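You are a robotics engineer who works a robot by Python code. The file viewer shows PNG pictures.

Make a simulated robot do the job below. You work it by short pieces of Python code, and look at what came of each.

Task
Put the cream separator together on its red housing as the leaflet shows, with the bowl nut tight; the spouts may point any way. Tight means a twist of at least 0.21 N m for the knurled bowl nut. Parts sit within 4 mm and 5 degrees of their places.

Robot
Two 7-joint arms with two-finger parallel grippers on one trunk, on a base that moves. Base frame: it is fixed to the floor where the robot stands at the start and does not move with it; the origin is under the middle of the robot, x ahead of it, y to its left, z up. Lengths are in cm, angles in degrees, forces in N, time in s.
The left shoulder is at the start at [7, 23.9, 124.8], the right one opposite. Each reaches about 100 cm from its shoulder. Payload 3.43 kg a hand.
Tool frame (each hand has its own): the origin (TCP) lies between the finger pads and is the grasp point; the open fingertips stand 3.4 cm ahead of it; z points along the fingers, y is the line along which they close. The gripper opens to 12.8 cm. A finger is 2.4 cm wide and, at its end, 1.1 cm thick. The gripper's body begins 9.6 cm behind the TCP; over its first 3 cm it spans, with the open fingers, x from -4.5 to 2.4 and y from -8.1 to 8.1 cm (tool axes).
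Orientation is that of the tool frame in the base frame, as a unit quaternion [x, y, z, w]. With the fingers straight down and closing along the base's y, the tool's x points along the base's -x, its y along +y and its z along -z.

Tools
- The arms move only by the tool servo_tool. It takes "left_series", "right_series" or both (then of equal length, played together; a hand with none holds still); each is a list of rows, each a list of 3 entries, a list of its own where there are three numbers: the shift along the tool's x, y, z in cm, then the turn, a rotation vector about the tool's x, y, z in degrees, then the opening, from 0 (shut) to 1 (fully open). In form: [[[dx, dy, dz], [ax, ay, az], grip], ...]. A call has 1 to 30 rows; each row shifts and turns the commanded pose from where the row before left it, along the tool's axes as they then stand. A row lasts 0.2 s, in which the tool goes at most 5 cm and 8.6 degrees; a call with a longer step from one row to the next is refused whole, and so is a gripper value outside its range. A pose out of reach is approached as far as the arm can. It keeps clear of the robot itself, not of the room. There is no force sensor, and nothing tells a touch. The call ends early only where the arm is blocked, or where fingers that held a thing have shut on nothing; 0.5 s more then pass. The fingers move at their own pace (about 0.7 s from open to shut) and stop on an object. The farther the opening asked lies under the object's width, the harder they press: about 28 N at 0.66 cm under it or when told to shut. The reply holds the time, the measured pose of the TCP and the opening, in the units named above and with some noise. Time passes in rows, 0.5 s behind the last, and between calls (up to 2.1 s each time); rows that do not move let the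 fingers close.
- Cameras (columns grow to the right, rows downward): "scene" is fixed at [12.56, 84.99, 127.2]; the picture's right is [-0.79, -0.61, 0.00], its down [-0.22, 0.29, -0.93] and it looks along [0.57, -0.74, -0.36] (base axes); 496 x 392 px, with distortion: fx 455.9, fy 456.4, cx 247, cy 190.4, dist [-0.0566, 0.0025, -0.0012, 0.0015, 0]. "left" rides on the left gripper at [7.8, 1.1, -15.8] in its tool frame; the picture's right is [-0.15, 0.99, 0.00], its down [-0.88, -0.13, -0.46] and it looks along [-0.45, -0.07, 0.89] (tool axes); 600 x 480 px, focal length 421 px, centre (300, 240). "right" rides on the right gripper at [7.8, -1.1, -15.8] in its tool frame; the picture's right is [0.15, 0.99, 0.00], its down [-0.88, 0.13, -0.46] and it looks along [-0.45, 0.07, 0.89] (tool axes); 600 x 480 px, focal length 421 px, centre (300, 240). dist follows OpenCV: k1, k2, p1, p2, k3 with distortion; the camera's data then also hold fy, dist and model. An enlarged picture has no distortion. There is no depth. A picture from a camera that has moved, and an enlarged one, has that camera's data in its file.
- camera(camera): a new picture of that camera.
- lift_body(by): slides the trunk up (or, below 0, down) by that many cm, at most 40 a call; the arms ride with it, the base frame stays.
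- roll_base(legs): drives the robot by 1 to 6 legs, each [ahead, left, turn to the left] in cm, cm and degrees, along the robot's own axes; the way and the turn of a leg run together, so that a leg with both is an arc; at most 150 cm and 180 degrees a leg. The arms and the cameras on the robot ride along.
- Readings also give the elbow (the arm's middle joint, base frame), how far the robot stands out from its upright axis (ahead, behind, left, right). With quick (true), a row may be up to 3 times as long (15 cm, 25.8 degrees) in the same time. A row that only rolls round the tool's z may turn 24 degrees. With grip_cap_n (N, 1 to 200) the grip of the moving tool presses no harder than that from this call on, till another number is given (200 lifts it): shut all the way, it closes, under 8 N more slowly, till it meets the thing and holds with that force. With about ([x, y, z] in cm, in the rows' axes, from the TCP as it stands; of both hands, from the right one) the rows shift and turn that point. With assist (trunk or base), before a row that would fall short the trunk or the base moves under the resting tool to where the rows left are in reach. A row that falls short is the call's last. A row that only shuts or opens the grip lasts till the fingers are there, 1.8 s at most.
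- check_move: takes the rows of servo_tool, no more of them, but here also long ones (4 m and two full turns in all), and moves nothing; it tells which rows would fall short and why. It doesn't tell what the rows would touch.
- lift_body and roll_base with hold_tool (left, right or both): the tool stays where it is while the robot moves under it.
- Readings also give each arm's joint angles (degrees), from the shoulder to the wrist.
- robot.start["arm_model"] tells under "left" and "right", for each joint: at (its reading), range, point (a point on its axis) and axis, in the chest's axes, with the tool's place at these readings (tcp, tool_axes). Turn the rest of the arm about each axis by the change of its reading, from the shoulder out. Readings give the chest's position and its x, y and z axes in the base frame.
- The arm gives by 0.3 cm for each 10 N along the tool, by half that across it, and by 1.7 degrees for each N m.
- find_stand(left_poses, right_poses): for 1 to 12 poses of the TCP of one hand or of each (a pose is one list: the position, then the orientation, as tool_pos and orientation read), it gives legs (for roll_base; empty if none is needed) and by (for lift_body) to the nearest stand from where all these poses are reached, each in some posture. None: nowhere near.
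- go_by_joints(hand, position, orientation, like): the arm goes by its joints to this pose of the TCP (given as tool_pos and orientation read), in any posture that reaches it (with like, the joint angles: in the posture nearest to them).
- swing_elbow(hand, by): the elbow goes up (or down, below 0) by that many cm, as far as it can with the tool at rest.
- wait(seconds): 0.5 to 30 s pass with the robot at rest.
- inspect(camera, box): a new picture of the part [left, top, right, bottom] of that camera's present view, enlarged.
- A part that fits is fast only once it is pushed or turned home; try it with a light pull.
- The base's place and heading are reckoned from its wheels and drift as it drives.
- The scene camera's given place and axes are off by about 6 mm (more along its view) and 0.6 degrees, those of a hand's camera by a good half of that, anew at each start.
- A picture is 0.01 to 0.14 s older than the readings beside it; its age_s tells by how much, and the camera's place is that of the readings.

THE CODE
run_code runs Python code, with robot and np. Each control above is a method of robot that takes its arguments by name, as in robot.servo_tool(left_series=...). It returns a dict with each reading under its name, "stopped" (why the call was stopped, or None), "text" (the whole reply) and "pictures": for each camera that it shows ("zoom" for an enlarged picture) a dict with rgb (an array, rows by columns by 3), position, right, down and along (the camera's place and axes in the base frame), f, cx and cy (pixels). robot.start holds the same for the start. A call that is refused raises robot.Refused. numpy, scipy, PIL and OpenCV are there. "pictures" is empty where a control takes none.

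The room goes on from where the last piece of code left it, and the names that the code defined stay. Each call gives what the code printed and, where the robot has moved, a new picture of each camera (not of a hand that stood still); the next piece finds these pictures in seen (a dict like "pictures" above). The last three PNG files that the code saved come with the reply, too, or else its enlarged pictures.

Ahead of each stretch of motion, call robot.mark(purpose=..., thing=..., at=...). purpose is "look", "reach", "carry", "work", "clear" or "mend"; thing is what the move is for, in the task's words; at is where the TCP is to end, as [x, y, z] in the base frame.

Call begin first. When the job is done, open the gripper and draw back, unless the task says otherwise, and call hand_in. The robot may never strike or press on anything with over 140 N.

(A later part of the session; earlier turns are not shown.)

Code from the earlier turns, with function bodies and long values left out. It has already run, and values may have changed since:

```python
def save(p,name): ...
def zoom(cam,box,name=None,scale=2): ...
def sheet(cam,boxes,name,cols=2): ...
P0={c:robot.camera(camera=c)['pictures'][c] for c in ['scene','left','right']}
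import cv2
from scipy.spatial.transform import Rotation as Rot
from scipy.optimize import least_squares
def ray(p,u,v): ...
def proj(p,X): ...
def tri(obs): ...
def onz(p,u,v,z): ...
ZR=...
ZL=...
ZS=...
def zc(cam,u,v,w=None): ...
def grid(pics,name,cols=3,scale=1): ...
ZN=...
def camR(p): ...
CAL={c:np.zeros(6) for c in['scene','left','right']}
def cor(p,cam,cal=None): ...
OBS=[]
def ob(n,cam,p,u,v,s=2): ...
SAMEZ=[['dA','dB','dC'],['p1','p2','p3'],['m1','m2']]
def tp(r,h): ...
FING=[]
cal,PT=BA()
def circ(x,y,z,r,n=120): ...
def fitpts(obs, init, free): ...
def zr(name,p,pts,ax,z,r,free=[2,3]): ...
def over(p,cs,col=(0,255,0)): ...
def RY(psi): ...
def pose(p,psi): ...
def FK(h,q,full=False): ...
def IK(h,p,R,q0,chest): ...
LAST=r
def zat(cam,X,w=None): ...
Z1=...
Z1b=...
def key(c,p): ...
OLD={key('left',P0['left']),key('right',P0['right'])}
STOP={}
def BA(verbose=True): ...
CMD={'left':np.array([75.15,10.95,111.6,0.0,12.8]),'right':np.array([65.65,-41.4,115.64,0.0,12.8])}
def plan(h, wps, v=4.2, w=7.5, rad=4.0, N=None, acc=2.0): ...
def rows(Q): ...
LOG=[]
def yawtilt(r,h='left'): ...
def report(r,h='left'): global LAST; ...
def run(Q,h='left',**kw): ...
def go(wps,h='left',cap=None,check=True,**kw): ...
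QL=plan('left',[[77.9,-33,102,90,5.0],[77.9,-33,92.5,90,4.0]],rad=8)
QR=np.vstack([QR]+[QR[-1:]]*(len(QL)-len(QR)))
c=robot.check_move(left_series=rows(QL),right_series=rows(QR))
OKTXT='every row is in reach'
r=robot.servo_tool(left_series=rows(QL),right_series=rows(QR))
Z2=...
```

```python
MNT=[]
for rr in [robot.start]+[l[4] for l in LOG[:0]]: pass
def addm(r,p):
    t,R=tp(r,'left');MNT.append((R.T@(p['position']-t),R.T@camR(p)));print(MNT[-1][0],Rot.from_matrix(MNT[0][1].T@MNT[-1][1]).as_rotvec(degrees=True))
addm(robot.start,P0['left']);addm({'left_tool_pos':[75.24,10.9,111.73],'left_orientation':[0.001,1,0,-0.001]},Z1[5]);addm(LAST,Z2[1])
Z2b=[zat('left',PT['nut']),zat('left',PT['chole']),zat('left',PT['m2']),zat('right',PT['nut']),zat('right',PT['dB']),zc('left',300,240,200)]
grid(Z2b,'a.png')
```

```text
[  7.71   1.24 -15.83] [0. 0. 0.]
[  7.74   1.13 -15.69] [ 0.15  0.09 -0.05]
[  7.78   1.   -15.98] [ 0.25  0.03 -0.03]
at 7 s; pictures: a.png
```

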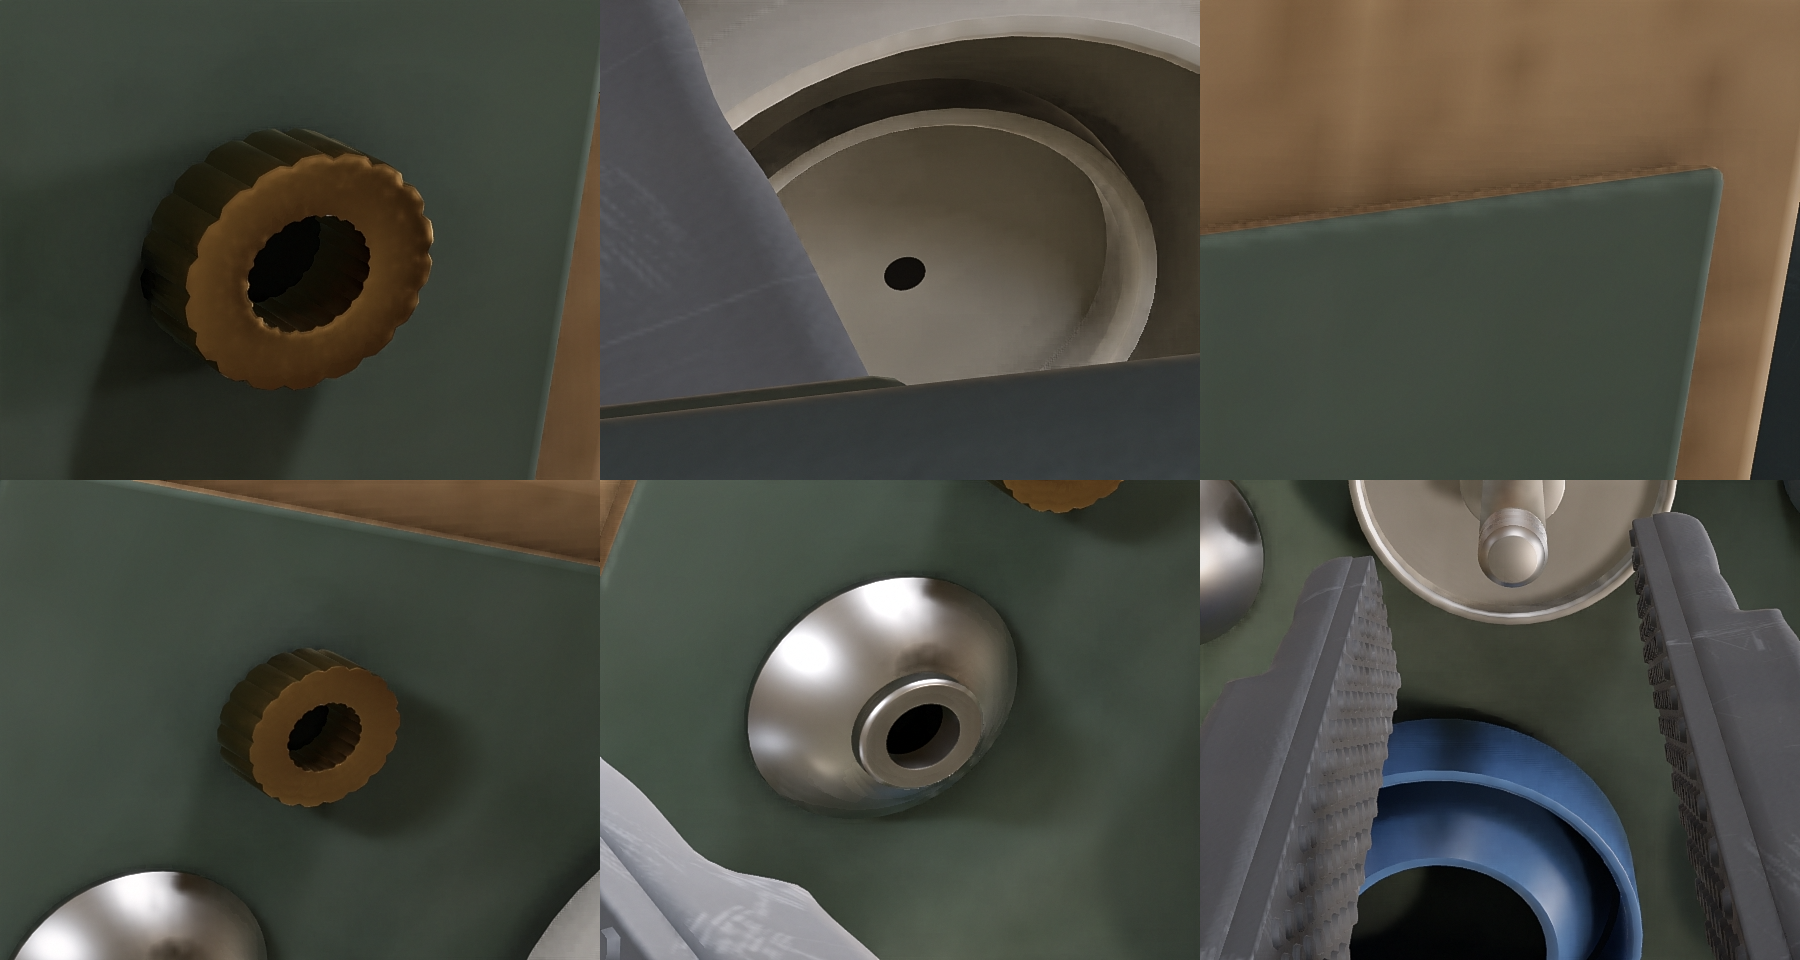

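```python
a=np.radians(8.5);b=np.radians(27)
_r=np.array([-np.sin(a),np.cos(a),0]);_a=np.array([-np.sin(b)*np.cos(a),-np.sin(b)*np.sin(a),np.cos(b)]);_d=np.cross(_a,_r)
MR=np.c_[_r,_d,_a];MP=np.array([7.76,1.13,-15.8])
print([Rot.from_matrix(MR.T@m[1]).as_rotvec(degrees=True) for m in MNT])
def intool(p):
    q=dict(p);q['position']=MP;q['right'],q['down'],q['along']=MR.T;return q
def toolcam(p): return cor(intool(p),'left')
FING=[]
for (sx,sy),uv in zip([(1.15,-6.47),(-1.15,-6.47),(1.15,6.47),(-1.15,6.47)],[(173,197),(185.2,238.7),(434.3,160.8),(434.3,205.3)]):
    FING.append(('left',intool(P0['left']),np.array([sx,sy,3.4]),np.array(uv),1.5))
FING.append(('left',intool(Z2[4]),np.array([1.15,-2.14,3.4]),np.array([128,181]),6));FING.append(('left',intool(Z2[4]),np.array([1.15,2.14,3.4]),np.array([479,133]),6))
ob('stem','left',Z2[1],301,285);ob('dB','left',Z2[2],302,271);ob('dC','left',Z2[3],304,270)
ob('nut','left',Z2b[0],309,273);ob('chole','left',Z2b[1],305,273);ob('m2','left',Z2b[2],520,170,3);ob('nut','right',Z2b[3],324,257);ob('dB','right',Z2b[4],323,257)
BA()
for c,p,X,uv,s in FING: print(proj(cor(p,c),X)-uv)
def best(p,c='left'):
    return cor(p,c,{c:CAL[c]+STOP.get(key(c,p),0)})
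def toolpose(p,fit=True):
    q=cor(p,'left',{'left':STOP.get(key('left',p),np.zeros(6))*fit});R=camR(q)@MR.T;return q['position']-R@MP,R
for fit in(0,1):
    t,R=toolpose(Z2[1],fit);print('tool',t,Rot.from_matrix(R@RY(90).T).as_rotvec(degrees=True))
print('stem in tool',R.T@(PT['stem']-t))
print(proj(cor(Z2[0],'scene'),[t+R@x for x in np.array([[-1.15,-2.14,3.4],[1.15,-2.14,3.4],[-1.15,2.14,3.4]])]))
```

```text
[array([-0.29, -0.06, -0.  ]), array([-0.14,  0.03, -0.06]), array([-0.04, -0.04, -0.03])]
cost 13.1 n 55 worst [('stem', 'right', 0.8), ('dA', 'right', 0.7), ('chole', 'right', 0.6)] base [-0.14  0.22  0.07]
scene [-0.5   0.34  0.97 -0.14 -0.49  0.03] [0.29 0.26 0.35 0.13 0.13 0.17]
left [-0.02  0.2  -0.46 -0.02 -0.39 -0.18] [0.06 0.06 0.1  0.15 0.12 0.13]
right [ 0.17  0.27  0.17 -0.2  -0.19 -0.1 ] [0.17 0.17 0.17 0.17 0.15 0.14]
bolt [73.92 43.15 77.52] [0.17 0.19 0.2 ]
chole [ 66.42 -17.88  78.57] [0.1  0.1  0.16]
dA [63.03 11.42 79.13] [0.12 0.12 0.16]
dB [ 68.22 -31.33  79.13] [0.1  0.1  0.16]
dC [ 87.7  -31.32  79.13] [0.12 0.1  0.16]
float [62.58  2.68 79.26] [0.13 0.16 0.21]
hood [87.66 21.72 82.47] [0.15 0.13 0.2 ]
m1 [59.47 31.84 76.8 ] [0.15 0.15 0.16]
m2 [ 57.55 -37.94  76.81] [0.12 0.12 0.16]
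nut [ 61.76 -30.27  78.31] [0.1  0.11 0.16]
p1 [63.65 -2.21 79.7 ] [0.1  0.1  0.17]
p2 [63.87  7.29 79.7 ] [0.12 0.12 0.17]
p3 [64.14 16.84 79.7 ] [0.12 0.12 0.17]
spindle [78.34 47.37 87.73] [0.2 0.2 0.2]
stem [ 77.89 -32.63  85.45] [0.1  0.1  0.16]
t2 [ 55.65 -56.8   75.83] [0.17 0.26 0.3 ]
tank [77.43  5.64 78.63] [0.11 0.1  0.21]
yhole [69.12 24.34 80.21] [0.13 0.13 0.18]
[[-0.03 -0.02 -0.03  0.03 -0.03 -0.  ]
 [ 0.   -0.01 -0.05  0.03 -0.04 -0.01]
 [-0.01 -0.04  0.03 -0.01 -0.04 -0.02]
 [-0.01  0.06 -0.02 -0.09 -0.04  0.  ]
 [-0.05 -0.06  0.02  0.08 -0.08 -0.05]
 [ 0.08  0.04  0.01 -0.03  0.08  0.02]]
[[-0.16  0.72]]
[[ 0.06 -0.42]]
[[0.07 0.12]]
[[ 0.3 -0.2]]
[[2.68 2.13]]
[[-2.46  1.46]]
tool [ 77.8  -33.28  92.94] [ 0.19  0.11 -0.15]
tool [ 77.82 -33.3   92.9 ] [ 0.19  0.06 -0.15]
stem in tool [-0.65 -0.08  7.45]
[[213.   140.13]
 [236.34 130.6 ]
 [288.74 154.4 ]]
at 7 s; pictures: none, as the robot has not moved
```

```python
CMD['left']=np.array([77.79,-33.29,92.87,89.85,4.0])
def with_grip(Q,w,hold=0):
    q=Q[-1].copy();q[4]=w;return np.vstack([Q]+[q]*(1+hold))
robot.mark(purpose='reach',thing='bowl base',at=[77.89,-32.63,84.4])
Q=with_grip(plan('left',[[77.88,-32.63,89,90,4.0,3],[77.88,-32.63,84.4,90,3.2,2.5]],rad=2),0)
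r=run(Q)
Z3=[zat('scene',[77.9,-32.6,82]),zat('left',[77.9,-32.6,79],220),zat('left',PT['dB']),zat('left',PT['dC']),zat('left',PT['stem'])]
grid(Z3,'a.png')
t,R=toolpose(Z3[1]);print('tool',t,Rot.from_matrix(R@RY(90).T).as_rotvec(degrees=True))
```

```text
left t 9.2 stopped: None cmd [ 77.88 -32.63  84.4   90.     0.  ] err [-0.21  0.2  -0.14] rot [ 0.    0.16 -0.16] w 1.34 q [75.3, -1.7, -94.7, 72.9, -103.0, 81.6, -13.8] elbow [66.43, -0.55, 113.48] chest z 124.63
tool [ 77.79 -32.57  84.11] [ 0.01  0.16 -0.09]
at 9 s; pictures: scene, left, a.png
```

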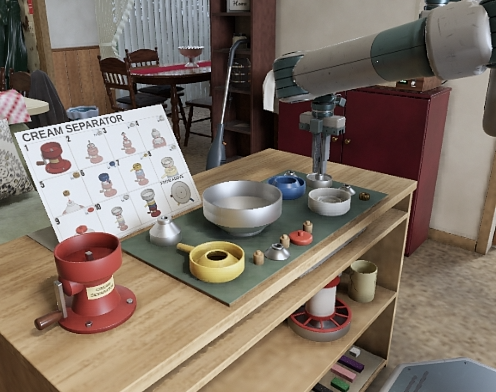

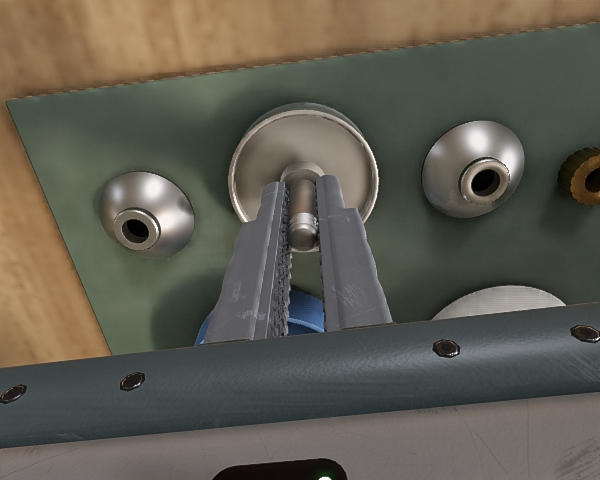

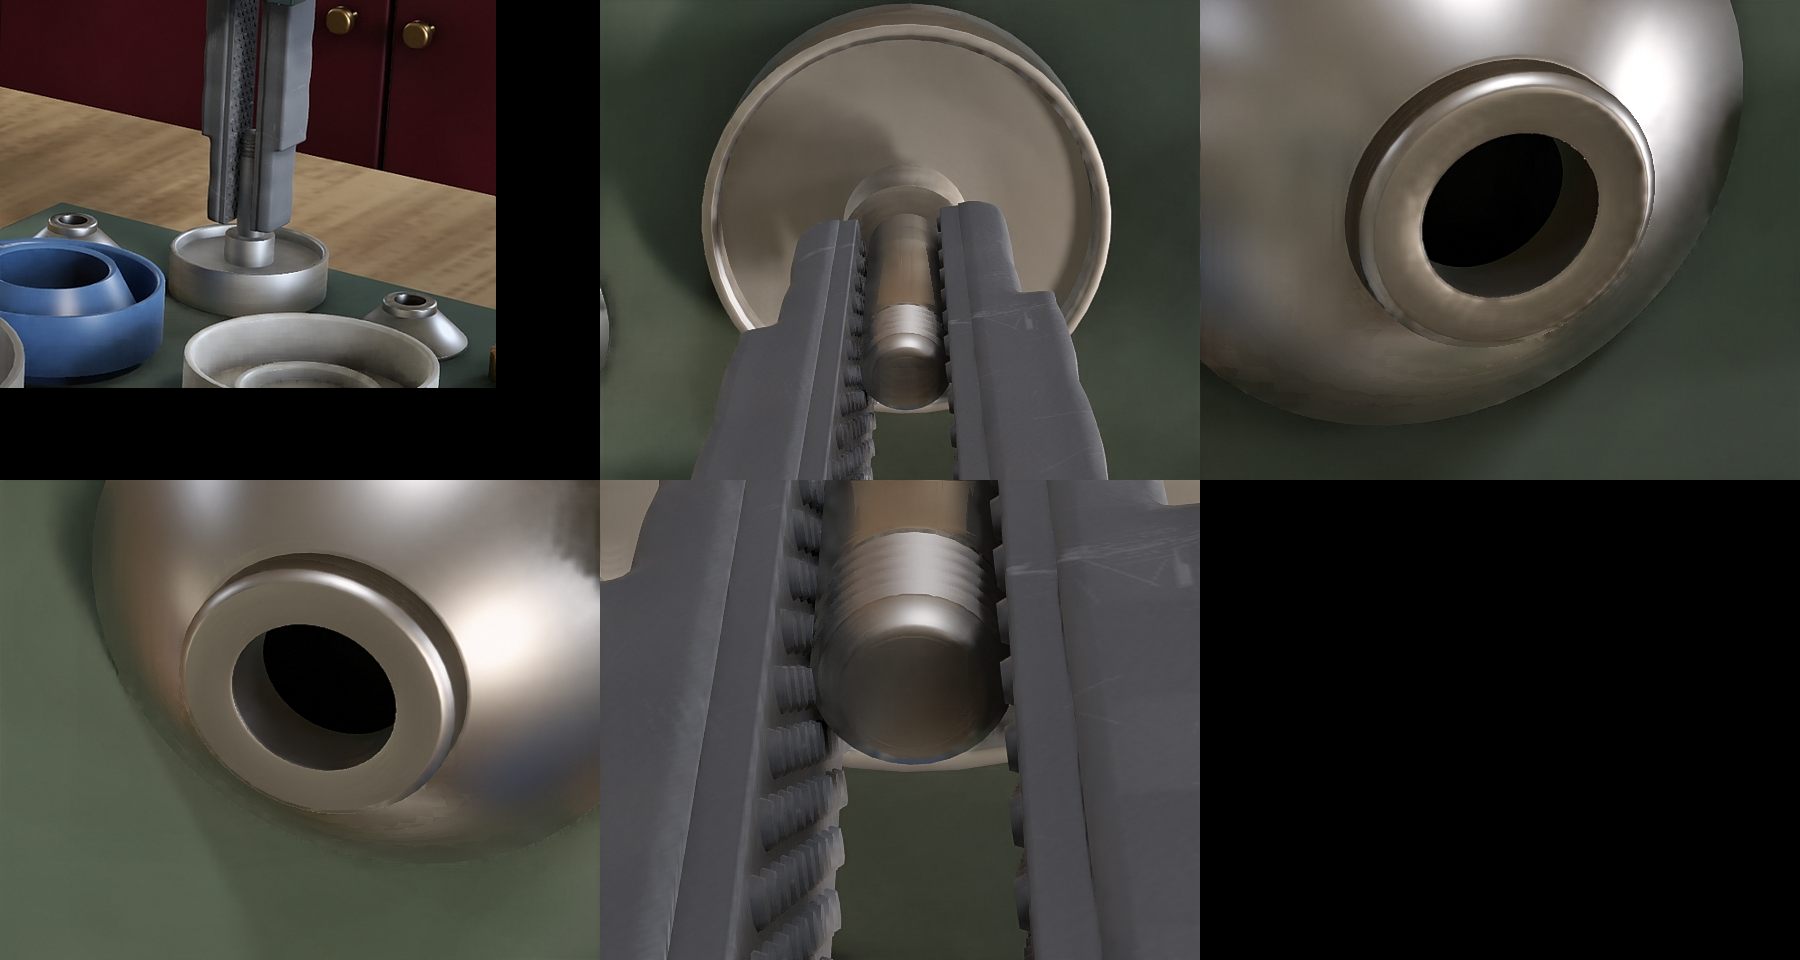

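```python
ob('dB','left',Z3[2],310,215);ob('dC','left',Z3[3],314,217);BA(False)
t,R=toolpose(Z3[1]);print('tool',t,PT['stem'],PT['spindle'])
p=best(ZL[5]);c=np.array([onz(p,u,v,PT['spindle'][2]) for u,v in[(280,250),(335,246),(335,295),(280,299)]]);d=np.roll(c,-1,0)-c;print(np.linalg.norm(d,axis=1),np.degrees(np.arctan2(d[:,1],d[:,0])))
def enh(p,s=6,k=6):
    g=p['rgb'].astype(np.float32).mean(2);g=cv2.GaussianBlur(g,(0,0),0.8);o=np.clip(128+k*(g-cv2.GaussianBlur(g,(0,0),s)),0,255).astype(np.uint8);return np.dstack([o]*3)
zz=zc('left',305,140);zz2=zc('left',303,185)
grid([enh(Z2[1],k=12),enh(zz,k=12),enh(zz2,k=12),enh(Z1[2],k=12),enh(ZR[1],k=12),enh(Z3[1],k=12)],'a.png')
```

```text
cost 14.6 n 57 worst [('stem', 'right', 0.9), ('dA', 'right', 0.7), ('m1', 'scene', 0.5)] base [-0.1   0.19  0.07]
tool [ 77.84 -32.49  84.2 ] [ 77.86 -32.7   85.36] [78.34 47.44 87.64]
[0.91 1.01 0.92 1.01] [  86.9     2.56  -93.04 -177.93]
at 9 s; pictures: a.png
```

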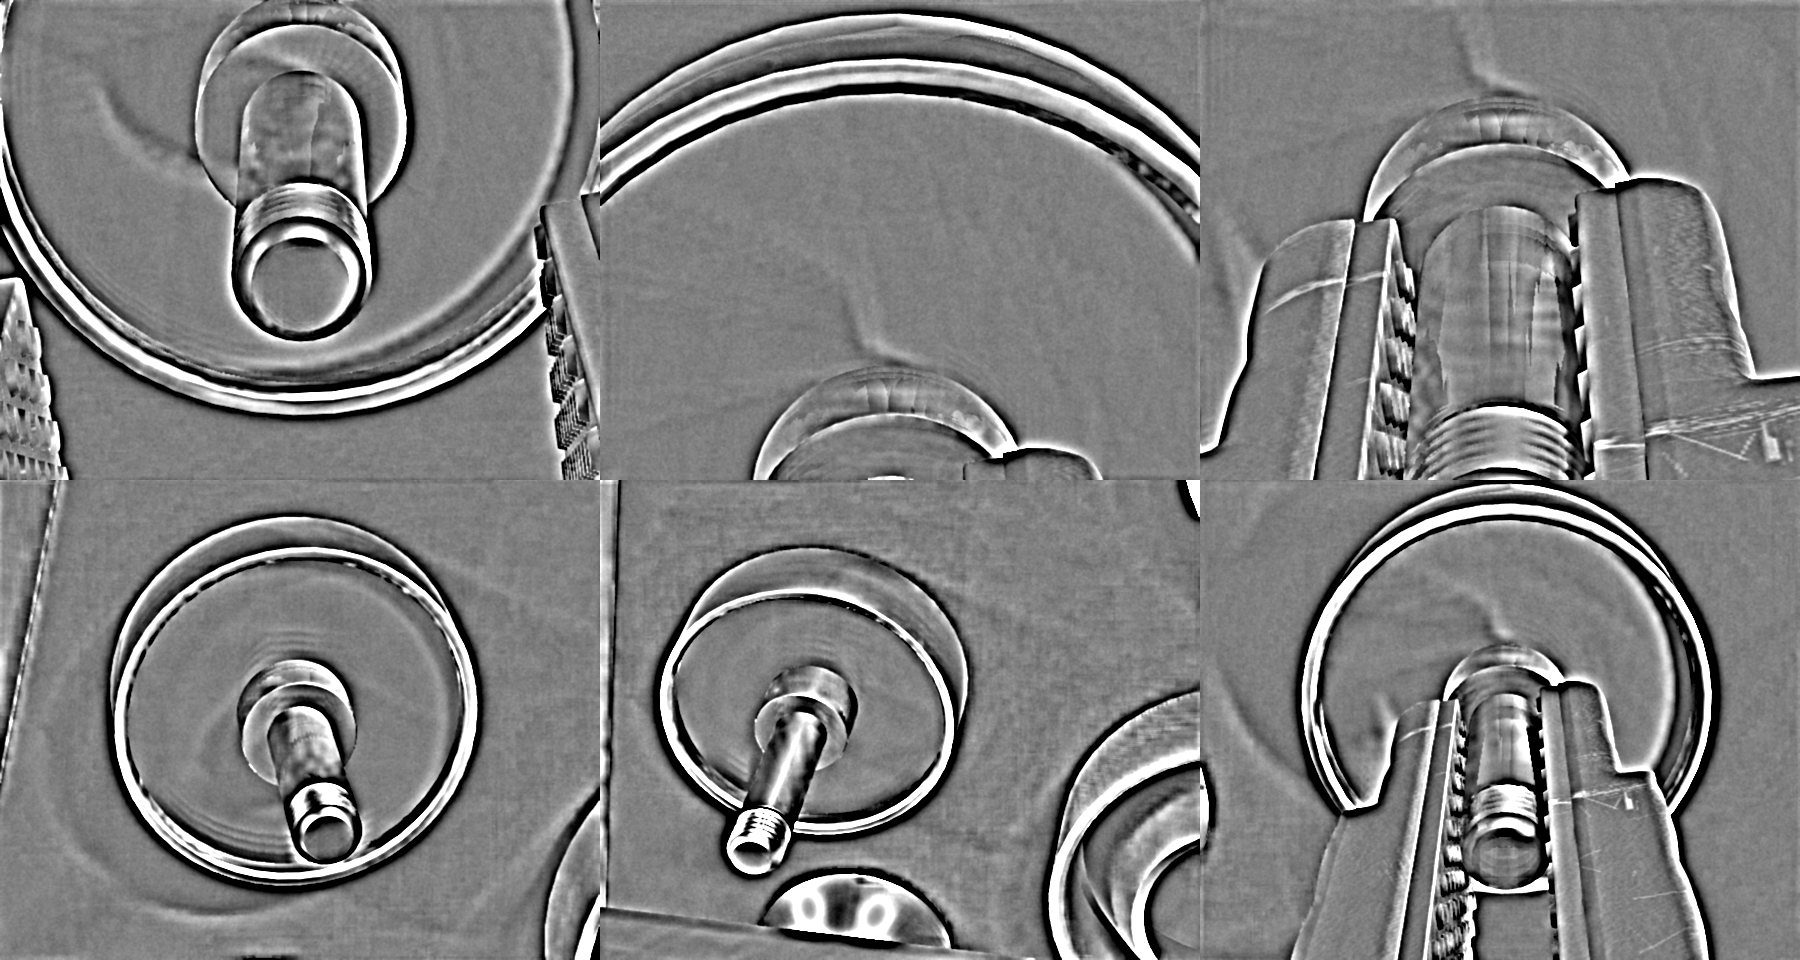

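```python
CMD['left'][:4]=[77.83,-32.56,84.28,89.88]
robot.mark(purpose='carry',thing='bowl base',at=[78.34,47.44,94.0])
r=go([[77.83,-32.56,99,95,0],[78.34,47.44,103,180,0],[78.34,47.44,98,180,0,2.5]],rad=[7,4])
def tl(p):
    t,R=toolpose(p);print('tool',t,t-CMD['left'][:3],Rot.from_matrix(R@RY(CMD['left'][3]).T).as_rotvec(degrees=True));return t,R
if r:
    Z4=[zat('scene',[78.3,47.4,90]),zat('left',[78.3,47.4,90],260),zat('scene',[78.3,47.4,96])]
    grid(Z4,'a.png');tl(Z4[1])
```

```text
left t 15.0 stopped: None cmd [ 78.34  47.44  98.   180.     0.  ] err [-0.26  0.25 -0.11] rot [0.   0.23 0.11] w 1.35 q [83.7, 67.9, -84.7, 64.4, -91.9, 88.6, -3.2] elbow [44.5, 42.35, 123.02] chest z 124.48
tool [78.24 47.68 97.88] [-0.1   0.24 -0.12] [-0.06  0.46  0.25]
at 15 s; pictures: scene, left, a.png
```

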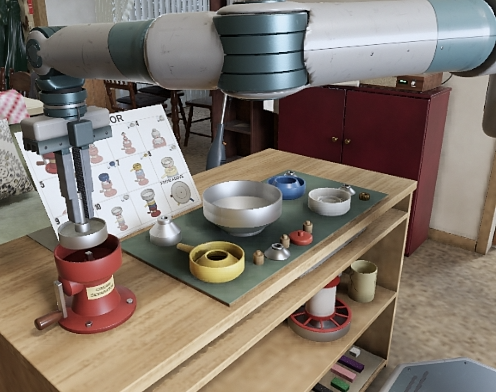

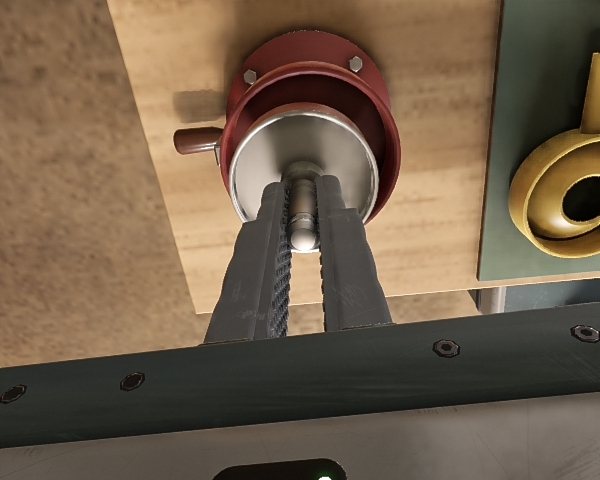

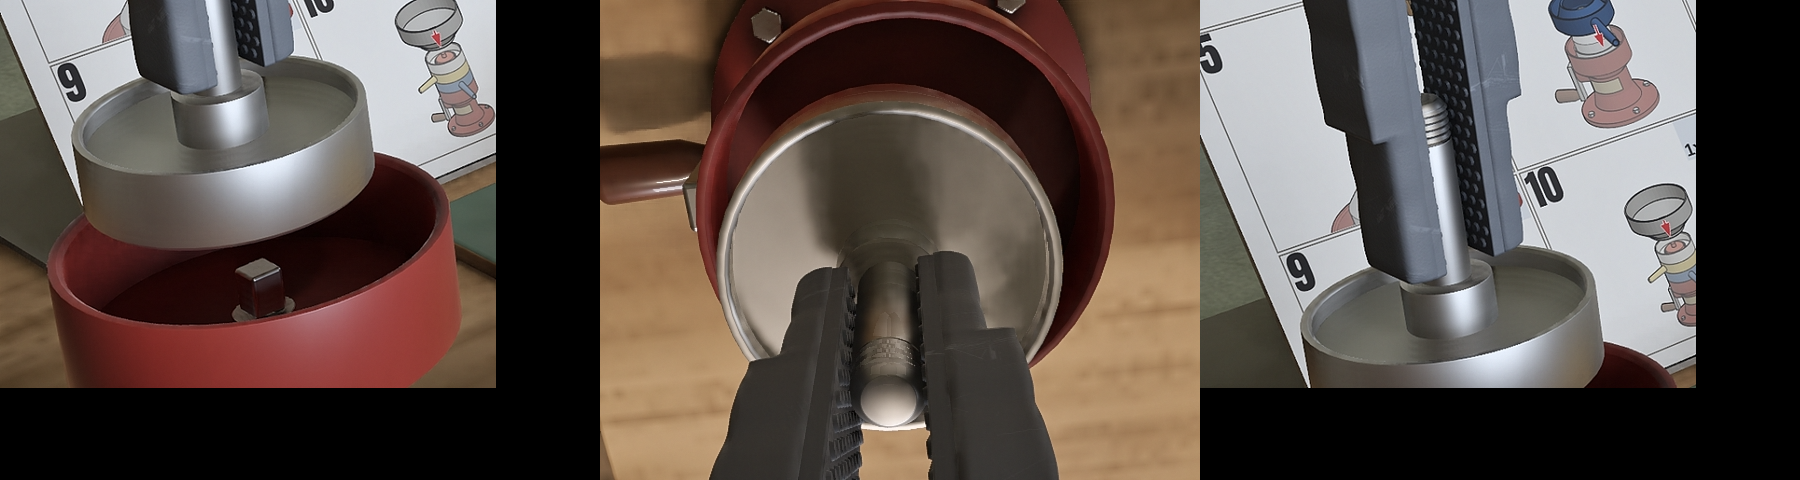

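```python
from scipy.ndimage import map_coordinates
def edges(p,c,arcs=None,k=5,n=180,sig=0.8,pol=0):
    X=circ(*c,n=n);uv=proj(p,X);tg=np.roll(uv,-1,0)-np.roll(uv,1,0);nr=np.c_[tg[:,1],-tg[:,0]];nr/=np.linalg.norm(nr,axis=1)[:,None]
    cen=uv.mean(0);nr*=np.sign(((uv-cen)*nr).sum(1))[:,None]
    ang=np.degrees(np.arctan2(-(uv[:,1]-cen[1]),uv[:,0]-cen[0]))%360
    im=cv2.GaussianBlur(p['rgb'].astype(np.float32),(0,0),sig);H,W=im.shape[:2];s=np.arange(-k,k+.01,.25);out=[]
    for i in range(n):
        if arcs and not any((ang[i]-a)%360<=(b-a) for a,b in arcs):continue
        q=uv[i]+s[:,None]*nr[i]
        if q.min()<1 or q[:,0].max()>W-2 or q[:,1].max()>H-2:continue
        v=np.array([map_coordinates(im[...,j],[q[:,1],q[:,0]],order=1) for j in range(3)]);d=v[:,4:]-v[:,:-4]
        g=np.linalg.norm(d,axis=0) if pol==0 else pol*d.sum(0)
        j=g.argmax()
        if 0<j<len(g)-1 and g[j]>3: out.append(q[j+2])
    return np.array(out)
def cres(p,pts,c):
    def d(pts):
        D=np.outer((pts[:,0]-p['cx'])/p['f'],p['right'])+np.outer((pts[:,1]-p['cy'])/p['f'],p['down'])+p['along']
        X=p['position']+D*((c[2]-p['position'][2])/D[:,2])[:,None];return np.hypot(X[:,0]-c[0],X[:,1]-c[1])-c[3]
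    d0=d(pts);return d0/np.hypot(d(pts+[1,0])-d0,d(pts+[0,1])-d0)
def cfit(views,init,free=[0,1,2,3],ks=(6,3),show=None):
    c=np.array(init,float)
    for k in ks:
        E=[edges(v[0],c,v[1],k,pol=v[2] if len(v)>2 else 0) for v in views]
        def f(x):
            cc=c.copy();cc[free]=x;return np.concatenate([cres(v[0],e,cc) for v,e in zip(views,E)])
        s=least_squares(f,c[free],loss='soft_l1',f_scale=.6);c[free]=s.x
    if show is not None:
        for v,e in zip(views,E):
            im=over(v[0],[c])
            for u,w in e: cv2.circle(im,(int(u*16),int(w*16)),12,(255,0,255),-1,cv2.LINE_AA,4)
            show.append(im)
    print('  fit',c,'med',round(float(np.median(np.abs(s.fun))),2),[len(e) for e in E]);return c
Z4b=[zc('left',356,63),zc('left',479,280),zc('left',250,77),zc('left',305,150,260),zc('left',570,199)]
ps,pl=cor(Z4[0],'scene'),cor(Z4b[3],'left');sh=[]
h0=fitpts([(ps,[(48,268),(449,212),(250,326),(400,162),(120,322),(380,285)]),(cor(Z4[1],'left'),[(97,200),(514,200),(305,1),(440,355),(160,62),(460,62)])],[78.3,47.4,88.8,5.6],[0,1,2,3]);print(h0)
b0=fitpts([(ps,[(71,135),(367,95),(225,173),(310,57)]),(cor(Z4[1],'left'),[(116,260),(463,255),(290,99),(150,358)])],[78.3,47.4,92.7,4.05],[0,1,2,3]);print(b0)
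H=cfit([(ps,[(-20,40),(165,200)]),(pl,[(-40,200)])],h0[0],ks=(3,2),show=sh)
B=cfit([(ps,[(5,50),(140,195)]),(pl,[(-15,205)])],b0[0],ks=(3,2),show=sh)
grid(sh+Z4b[:3]+Z4b[4:],'a.png',4)
```

```text
(array([78.43, 47.28, 88.78,  5.55]), np.float64(2.6))
(array([78.49, 47.7 , 92.86,  3.99]), np.float64(2.1))
  fit [78.36 47.27 88.78  5.6 ] med 0.3 [33, 113]
  fit [78.48 47.69 92.85  3.96] med 0.44 [41, 57]
at 15 s; pictures: none, as the robot has not moved
```

View /workdir/runs/start0/a.png

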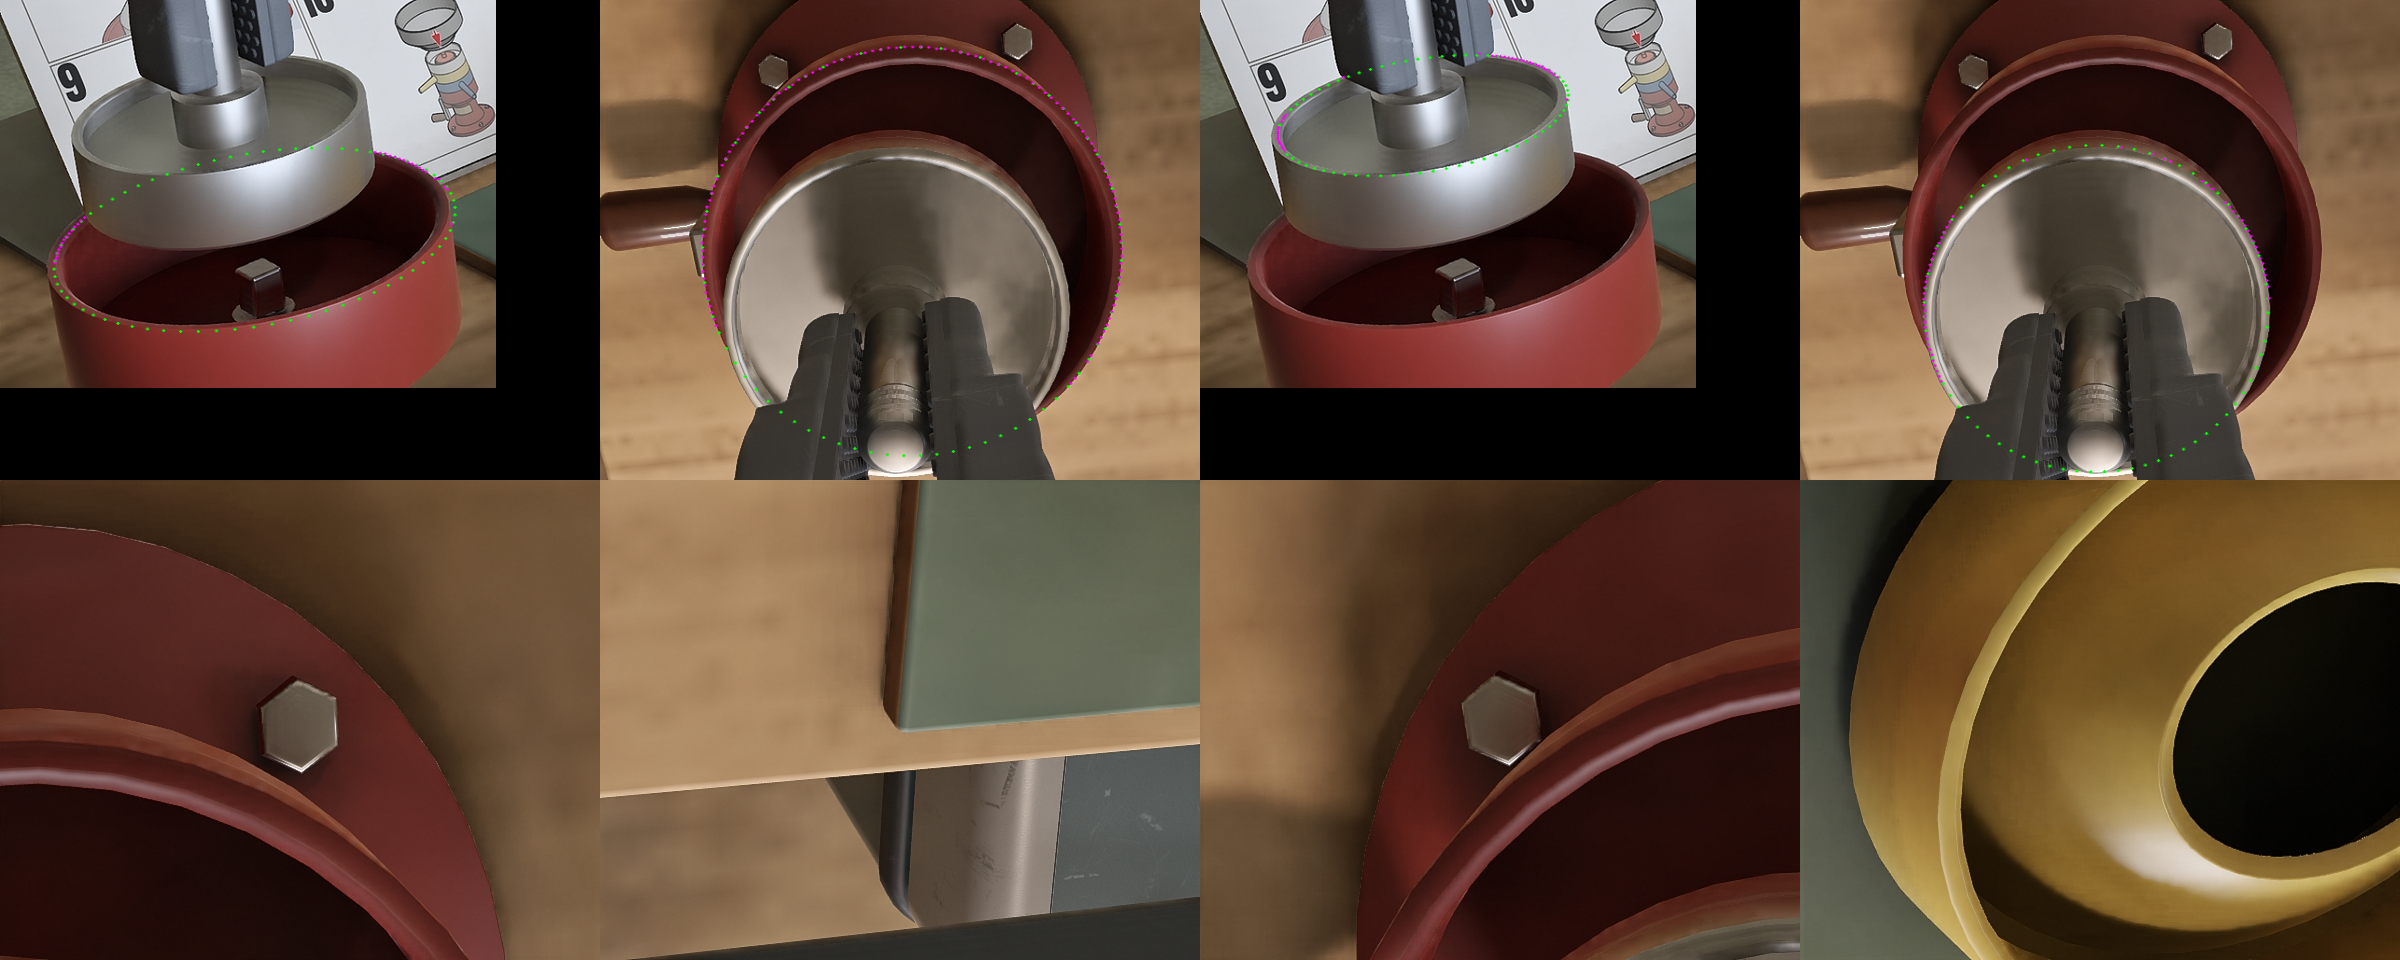

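```python
ob('bolt2','left',ZL[4],149,306);ob('bolt2','left',Z1b[2],517,436);ob('bolt2','left',Z4b[0],299,246);ob('bolt3','left',Z4b[2],301,240);ob('m1','left',Z4b[1],302,248,3);ob('bolt4','scene',ZS[0],245,329)
SAMEZ.append(['bolt','bolt2','bolt3','bolt4']);PT['bolt3']=np.array([82.5,51.5,77.5]);PT['bolt4']=np.array([74,51.5,77.5])
ob('spindle','scene',Z4[0],258,268)
BA()
print('bolt centre',(PT['bolt']+PT['bolt3'])/2,(PT['bolt2']+PT['bolt4'])/2)
ps,pl=cor(Z4[0],'scene'),best(Z4b[3])
H=cfit([(ps,[(20,40),(140,200)]),(pl,[(-40,20),(160,200)])],[78.4,47.3,88.75,5.6],ks=(5,3,2))
B=cfit([(ps,[(5,50),(140,195)]),(pl,[(-15,205)])],[78.5,47.7,92.8,4],ks=(4,3,2))
t,R=tl(Z4[1]);print(B[:2]-H[:2])
tc=toolcam(Z3[4]);o,d=ray(tc,312,215);print('stem top in tool',o+d*(-1.1-o[2])/d[2])
tc=toolcam(Z3[1]);print('rim in tool');cfit([(tc,[(-30,30),(150,210)])],[0,0,5.15,4.0],free=[0,1,3],ks=(10,4,2))
```

```text
cost 15.5 n 64 worst [('stem', 'right', 0.9), ('dA', 'right', 0.7), ('p3', 'right', 0.5)] base [-0.13  0.25  0.08]
scene [-0.48  0.38  1.04 -0.14 -0.46  0.03] [0.25 0.24 0.25 0.13 0.12 0.16]
left [-0.02  0.21 -0.46  0.   -0.42 -0.17] [0.06 0.06 0.1  0.13 0.11 0.1 ]
right [ 0.14  0.24  0.19 -0.17 -0.22 -0.1 ] [0.16 0.17 0.16 0.16 0.15 0.13]
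bolt [73.89 43.08 77.5 ] [0.11 0.11 0.15]
bolt2 [82.53 42.88 77.5 ] [0.09 0.1  0.15]
bolt3 [82.79 51.5  77.5 ] [0.1  0.12 0.15]
bolt4 [74.08 51.78 77.5 ] [0.23 0.19 0.15]
chole [ 66.39 -17.97  78.51] [0.07 0.08 0.13]
dA [63.01 11.34 79.07] [0.08 0.09 0.12]
dB [ 68.19 -31.42  79.07] [0.08 0.08 0.12]
dC [ 87.66 -31.41  79.07] [0.09 0.08 0.12]
float [62.55  2.6  79.2 ] [0.1  0.14 0.19]
hood [87.62 21.65 82.44] [0.1  0.09 0.17]
m1 [59.46 31.78 76.75] [0.1  0.1  0.13]
m2 [ 57.5  -38.02  76.76] [0.1  0.09 0.13]
nut [ 61.72 -30.35  78.26] [0.08 0.08 0.13]
p1 [63.62 -2.29 79.65] [0.07 0.08 0.13]
p2 [63.85  7.22 79.65] [0.09 0.1  0.13]
p3 [64.12 16.77 79.65] [0.09 0.09 0.13]
spindle [78.32 47.3  87.72] [0.14 0.12 0.15]
stem [ 77.85 -32.71  85.4 ] [0.08 0.08 0.13]
t2 [ 55.6  -56.89  75.77] [0.15 0.23 0.28]
tank [77.41  5.57 78.55] [0.08 0.08 0.18]
yhole [69.09 24.28 80.18] [0.08 0.09 0.15]
[[-0.04 -0.02 -0.02  0.03 -0.02  0.  ]
 [-0.03 -0.03 -0.02  0.04 -0.05 -0.03]
 [ 0.02 -0.12  0.05  0.04 -0.02 -0.01]
 [-0.03  0.11 -0.06 -0.06 -0.02 -0.02]
 [-0.04  0.01  0.   -0.01 -0.06  0.03]
 [-0.    0.07 -0.03 -0.1  -0.03  0.01]
 [-0.05 -0.06  0.03  0.09 -0.09 -0.05]
 [ 0.08  0.04  0.02 -0.03  0.07  0.02]]
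bolt centre [78.34 47.29 77.5 ] [78.3  47.33 77.5 ]
  fit [78.39 47.34 88.97  5.56] med 0.31 [44, 51]
  fit [78.49 47.67 92.9   4.03] med 0.42 [71, 56]
tool [78.24 47.74 97.88] [-0.1   0.3  -0.12] [-0.02  0.46  0.2 ]
[0.1  0.33]
stem top in tool [ 0.13 -0.03 -1.1 ]
rim in tool
  fit [ 0.15 -0.03  5.15  4.02] med 0.14 [62]
at 15 s; pictures: none, as the robot has not moved
```

```python
CMD['left'][:4]=[78.24,47.72,97.88,180.15]
robot.mark(purpose='carry',thing='bowl base',at=[78.18,47.31,93.9])
r=go([[78.18,47.31,96.3,180,0,1.0],[78.19,47.31,94.8,180,0,0.5]],rad=.5,cap=12)
Z5=[zoom('scene',[45,220,127,284]),zc('left',305,170,300)]
sh=[]
ps,pl=cor(Z5[0],'scene'),cor(Z5[1],'left');tl(Z5[1])
B=cfit([(ps,[(5,50),(140,195),(200,340)])],[78.4,47.3,89.95,4.03],free=[2],ks=(8,3,2),show=sh)
grid(Z5+sh,'a.png')
```

```text
left t 17.5 stopped: None cmd [ 78.19  47.31  94.8  180.     0.  ] err [-0.08 -0.07  0.  ] rot [0.   0.34 0.23] w 1.35 q [80.5, 67.6, -85.0, 64.8, -91.7, 85.3, -2.5] elbow [44.5, 42.39, 121.69] chest z 124.48
tool [78.19 47.12 94.88] [ 0.   -0.19  0.08] [0.02 0.52 0.21]
  fit [78.4  47.3  90.    4.03] med 0.73 [59]
at 18 s; pictures: scene, left, a.png
```

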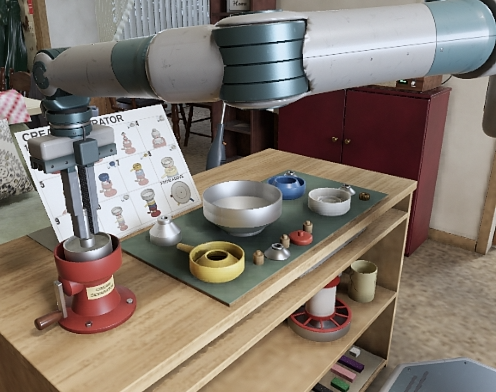

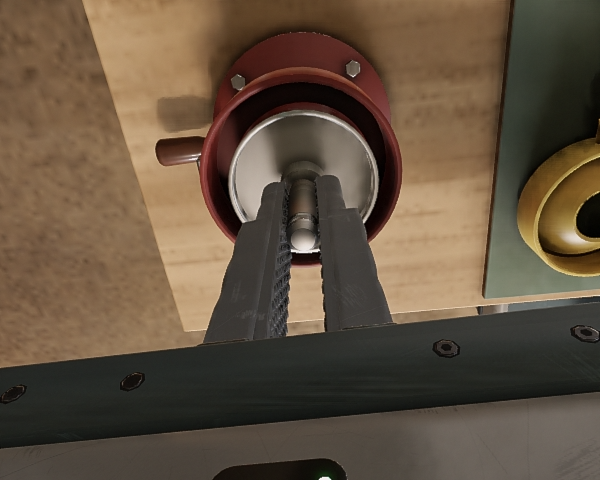

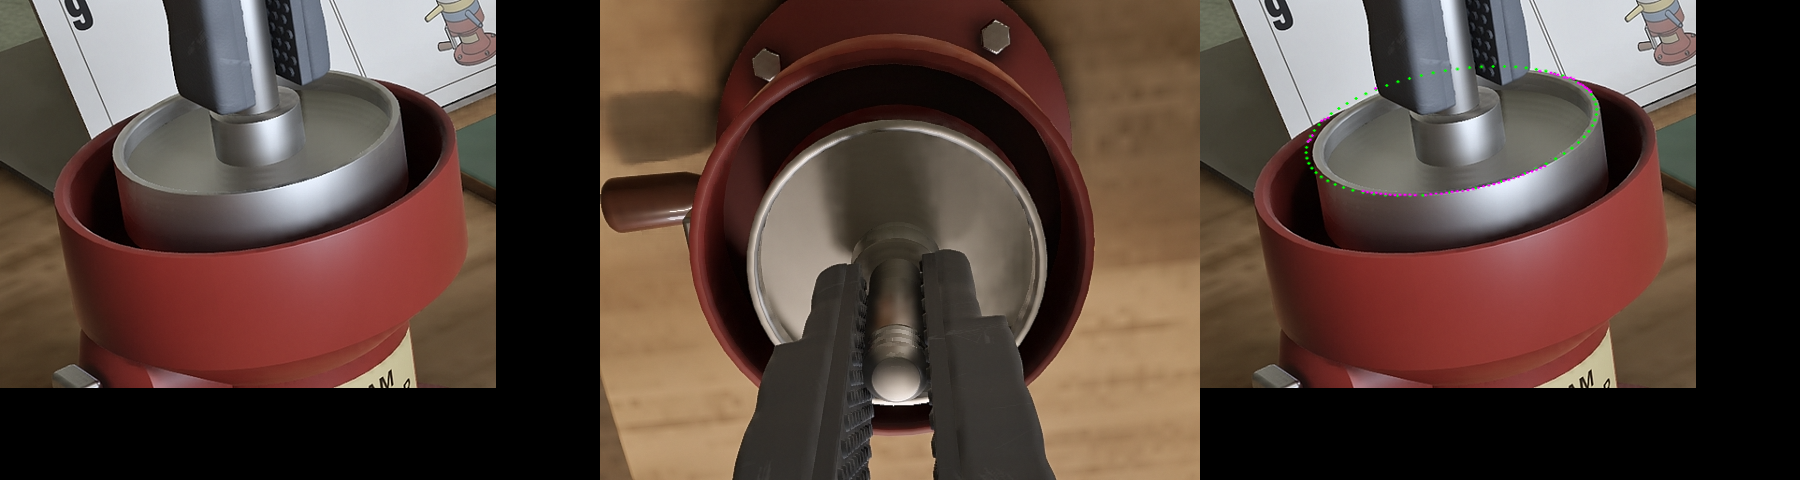

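```python
sh=[]
for zs,zl,zb,yb in[(Z4[0],Z4b[3],92.85,47.7),(Z5[0],Z5[1],89.85,47.2)]:
    ps,pl=cor(zs,'scene'),cor(zl,'left')
    Hh=cfit([(pl,[(-45,35),(140,165)],1)],[78.35,47.3,88.8,5.6],free=[0,1,2],ks=(9,4,2),show=sh)
    pl['position']=pl['position']+np.array([78.33,47.3,88.8])-Hh[:3]
    Bh=cfit([(pl,[(-15,205)],-1)],[78.4,yb,zb,4.0],free=[0,1,2],ks=(9,4,2),show=sh)
    B=cfit([(ps,[(5,50),(140,195),(230,330)]),(pl,[(-15,205)],-1)],[Bh[0],Bh[1],zb,4.0],free=[0,1,2],ks=(4,3,2),show=sh)
    cfit([(toolcam(zl),[(-30,30),(150,210)],-1)],[0.15,0,5.15,4.0],free=[0,1,2],ks=(4,2))
grid(sh,'a.png',4)
```

```text
fit [78.35 47.28 88.78  5.6 ] med 0.25 [45]
  fit [78.37 47.71 92.77  4.  ] med 0.51 [86]
  fit [78.39 47.72 92.95  4.  ] med 0.32 [72, 82]
  fit [ 0.19 -0.01  5.13  4.  ] med 0.35 [57]
  fit [78.32 47.3  88.88  5.6 ] med 0.24 [48]
  fit [78.17 47.14 89.69  4.  ] med 0.35 [77]
  fit [78.19 47.14 89.79  4.  ] med 0.49 [47, 76]
  fit [ 0.19 -0.02  5.04  4.  ] med 0.15 [60]
at 18 s; pictures: none, as the robot has not moved
```

View /workdir/runs/start0/a.png

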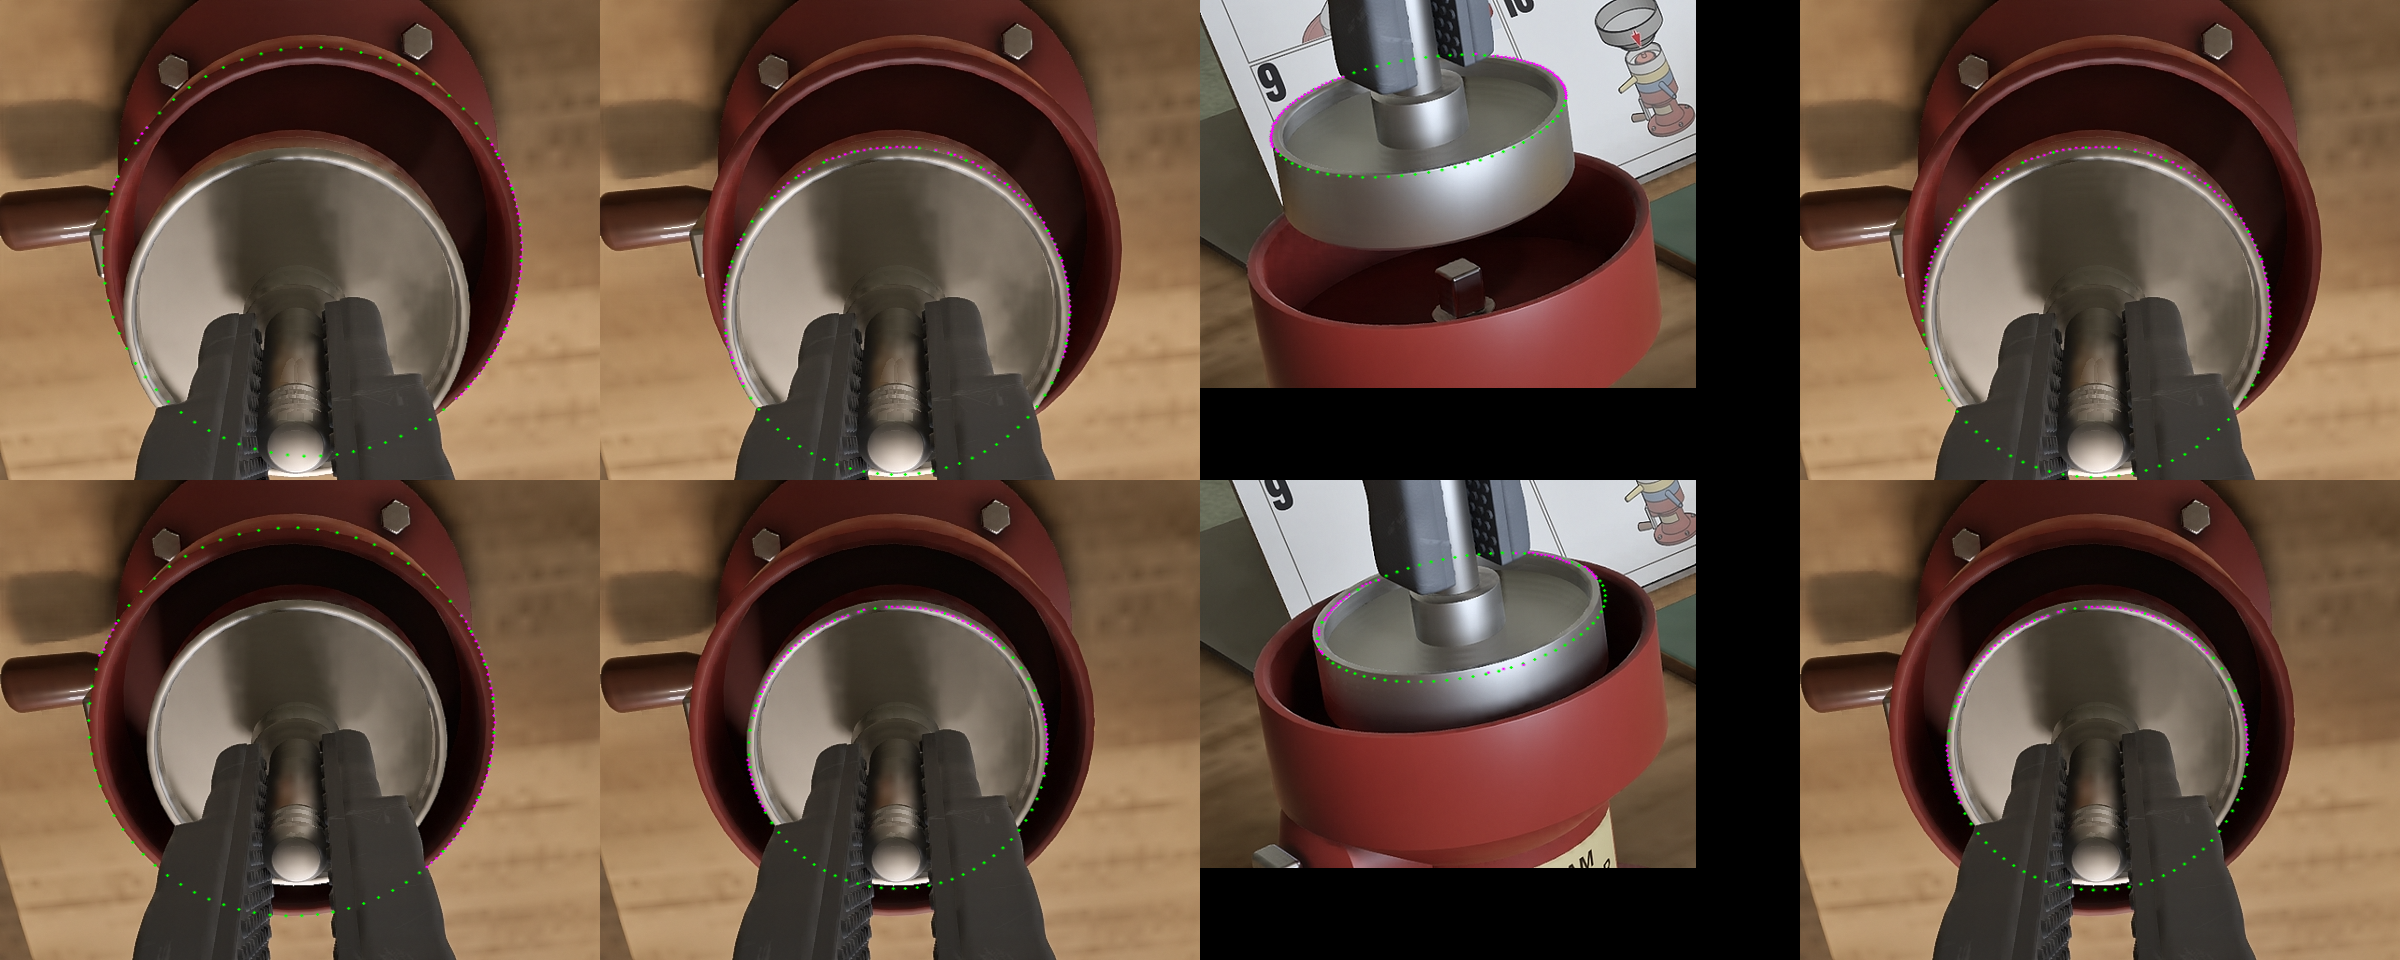

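```python
def track(p0,p1,box):
    l,t,r_,b=box;T=p0['rgb'][t:b,l:r_];M=cv2.matchTemplate(p1['rgb'],T,cv2.TM_CCOEFF_NORMED);_,mx,_,(x,y)=cv2.minMaxLoc(M)
    dx=(M[y,x-1]-M[y,x+1])/(2*(M[y,x-1]-2*M[y,x]+M[y,x+1])) if 0<x<M.shape[1]-1 else 0;dy=(M[y-1,x]-M[y+1,x])/(2*(M[y-1,x]-2*M[y,x]+M[y+1,x])) if 0<y<M.shape[0]-1 else 0
    return np.array([(l+r_)/2,(t+b)/2]),np.array([x+dx+(r_-l)/2,y+dy+(b-t)/2]),mx
AX=np.array([78.33,47.30])
def sidepos(p,u,v,ax=None):
    # where the scene ray crosses the upright plane through the axis: (offset to picture-left, z)
    ax=AX if ax is None else ax
    o,d=ray(cor(p,'scene'),u,v);n=ax-o[:2];n/=np.linalg.norm(n);X=o+d*((ax-o[:2])@n)/(d[:2]@n);return np.array([(X[:2]-ax)@[-n[1],n[0]],X[2]])
for box in[(165,85,275,155),(135,30,295,100)]:
    a,b,m=track(Z4[0],Z5[0],box);print(m,sidepos(Z4[0],*a),sidepos(Z5[0],*b),sidepos(Z5[0],*b)-sidepos(Z4[0],*a))
print('spindle top',sidepos(Z4[0],258,268),'collar',sidepos(Z4[0],264,309))
print('bowl low',fitpts([(cor(Z4[0],'scene'),[(150,247),(200,250),(260,242),(320,221),(360,195)])],[78.39,47.72,90.4,4.0],[2]))
zz=zoom('left',[254,185,354,265]);grid([Z3[4],zz],'a.png');print(Z3[4]['cx'],Z3[4]['cy'],zz['cx'],zz['cy'])
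```

```text
0.9665306806564331 [ 0.43 92.66] [-0.06 89.65] [-0.49 -3.  ]
0.9372153878211975 [ 0.34 94.38] [-0.14 91.44] [-0.48 -2.94]
spindle top [ 0.01 87.74] collar [ 0.01 86.36]
bowl low (array([78.39, 47.72, 90.68,  4.  ]), np.float64(0.9))
294.0 216.0 276.0 330.0
at 18 s; pictures: a.png
```

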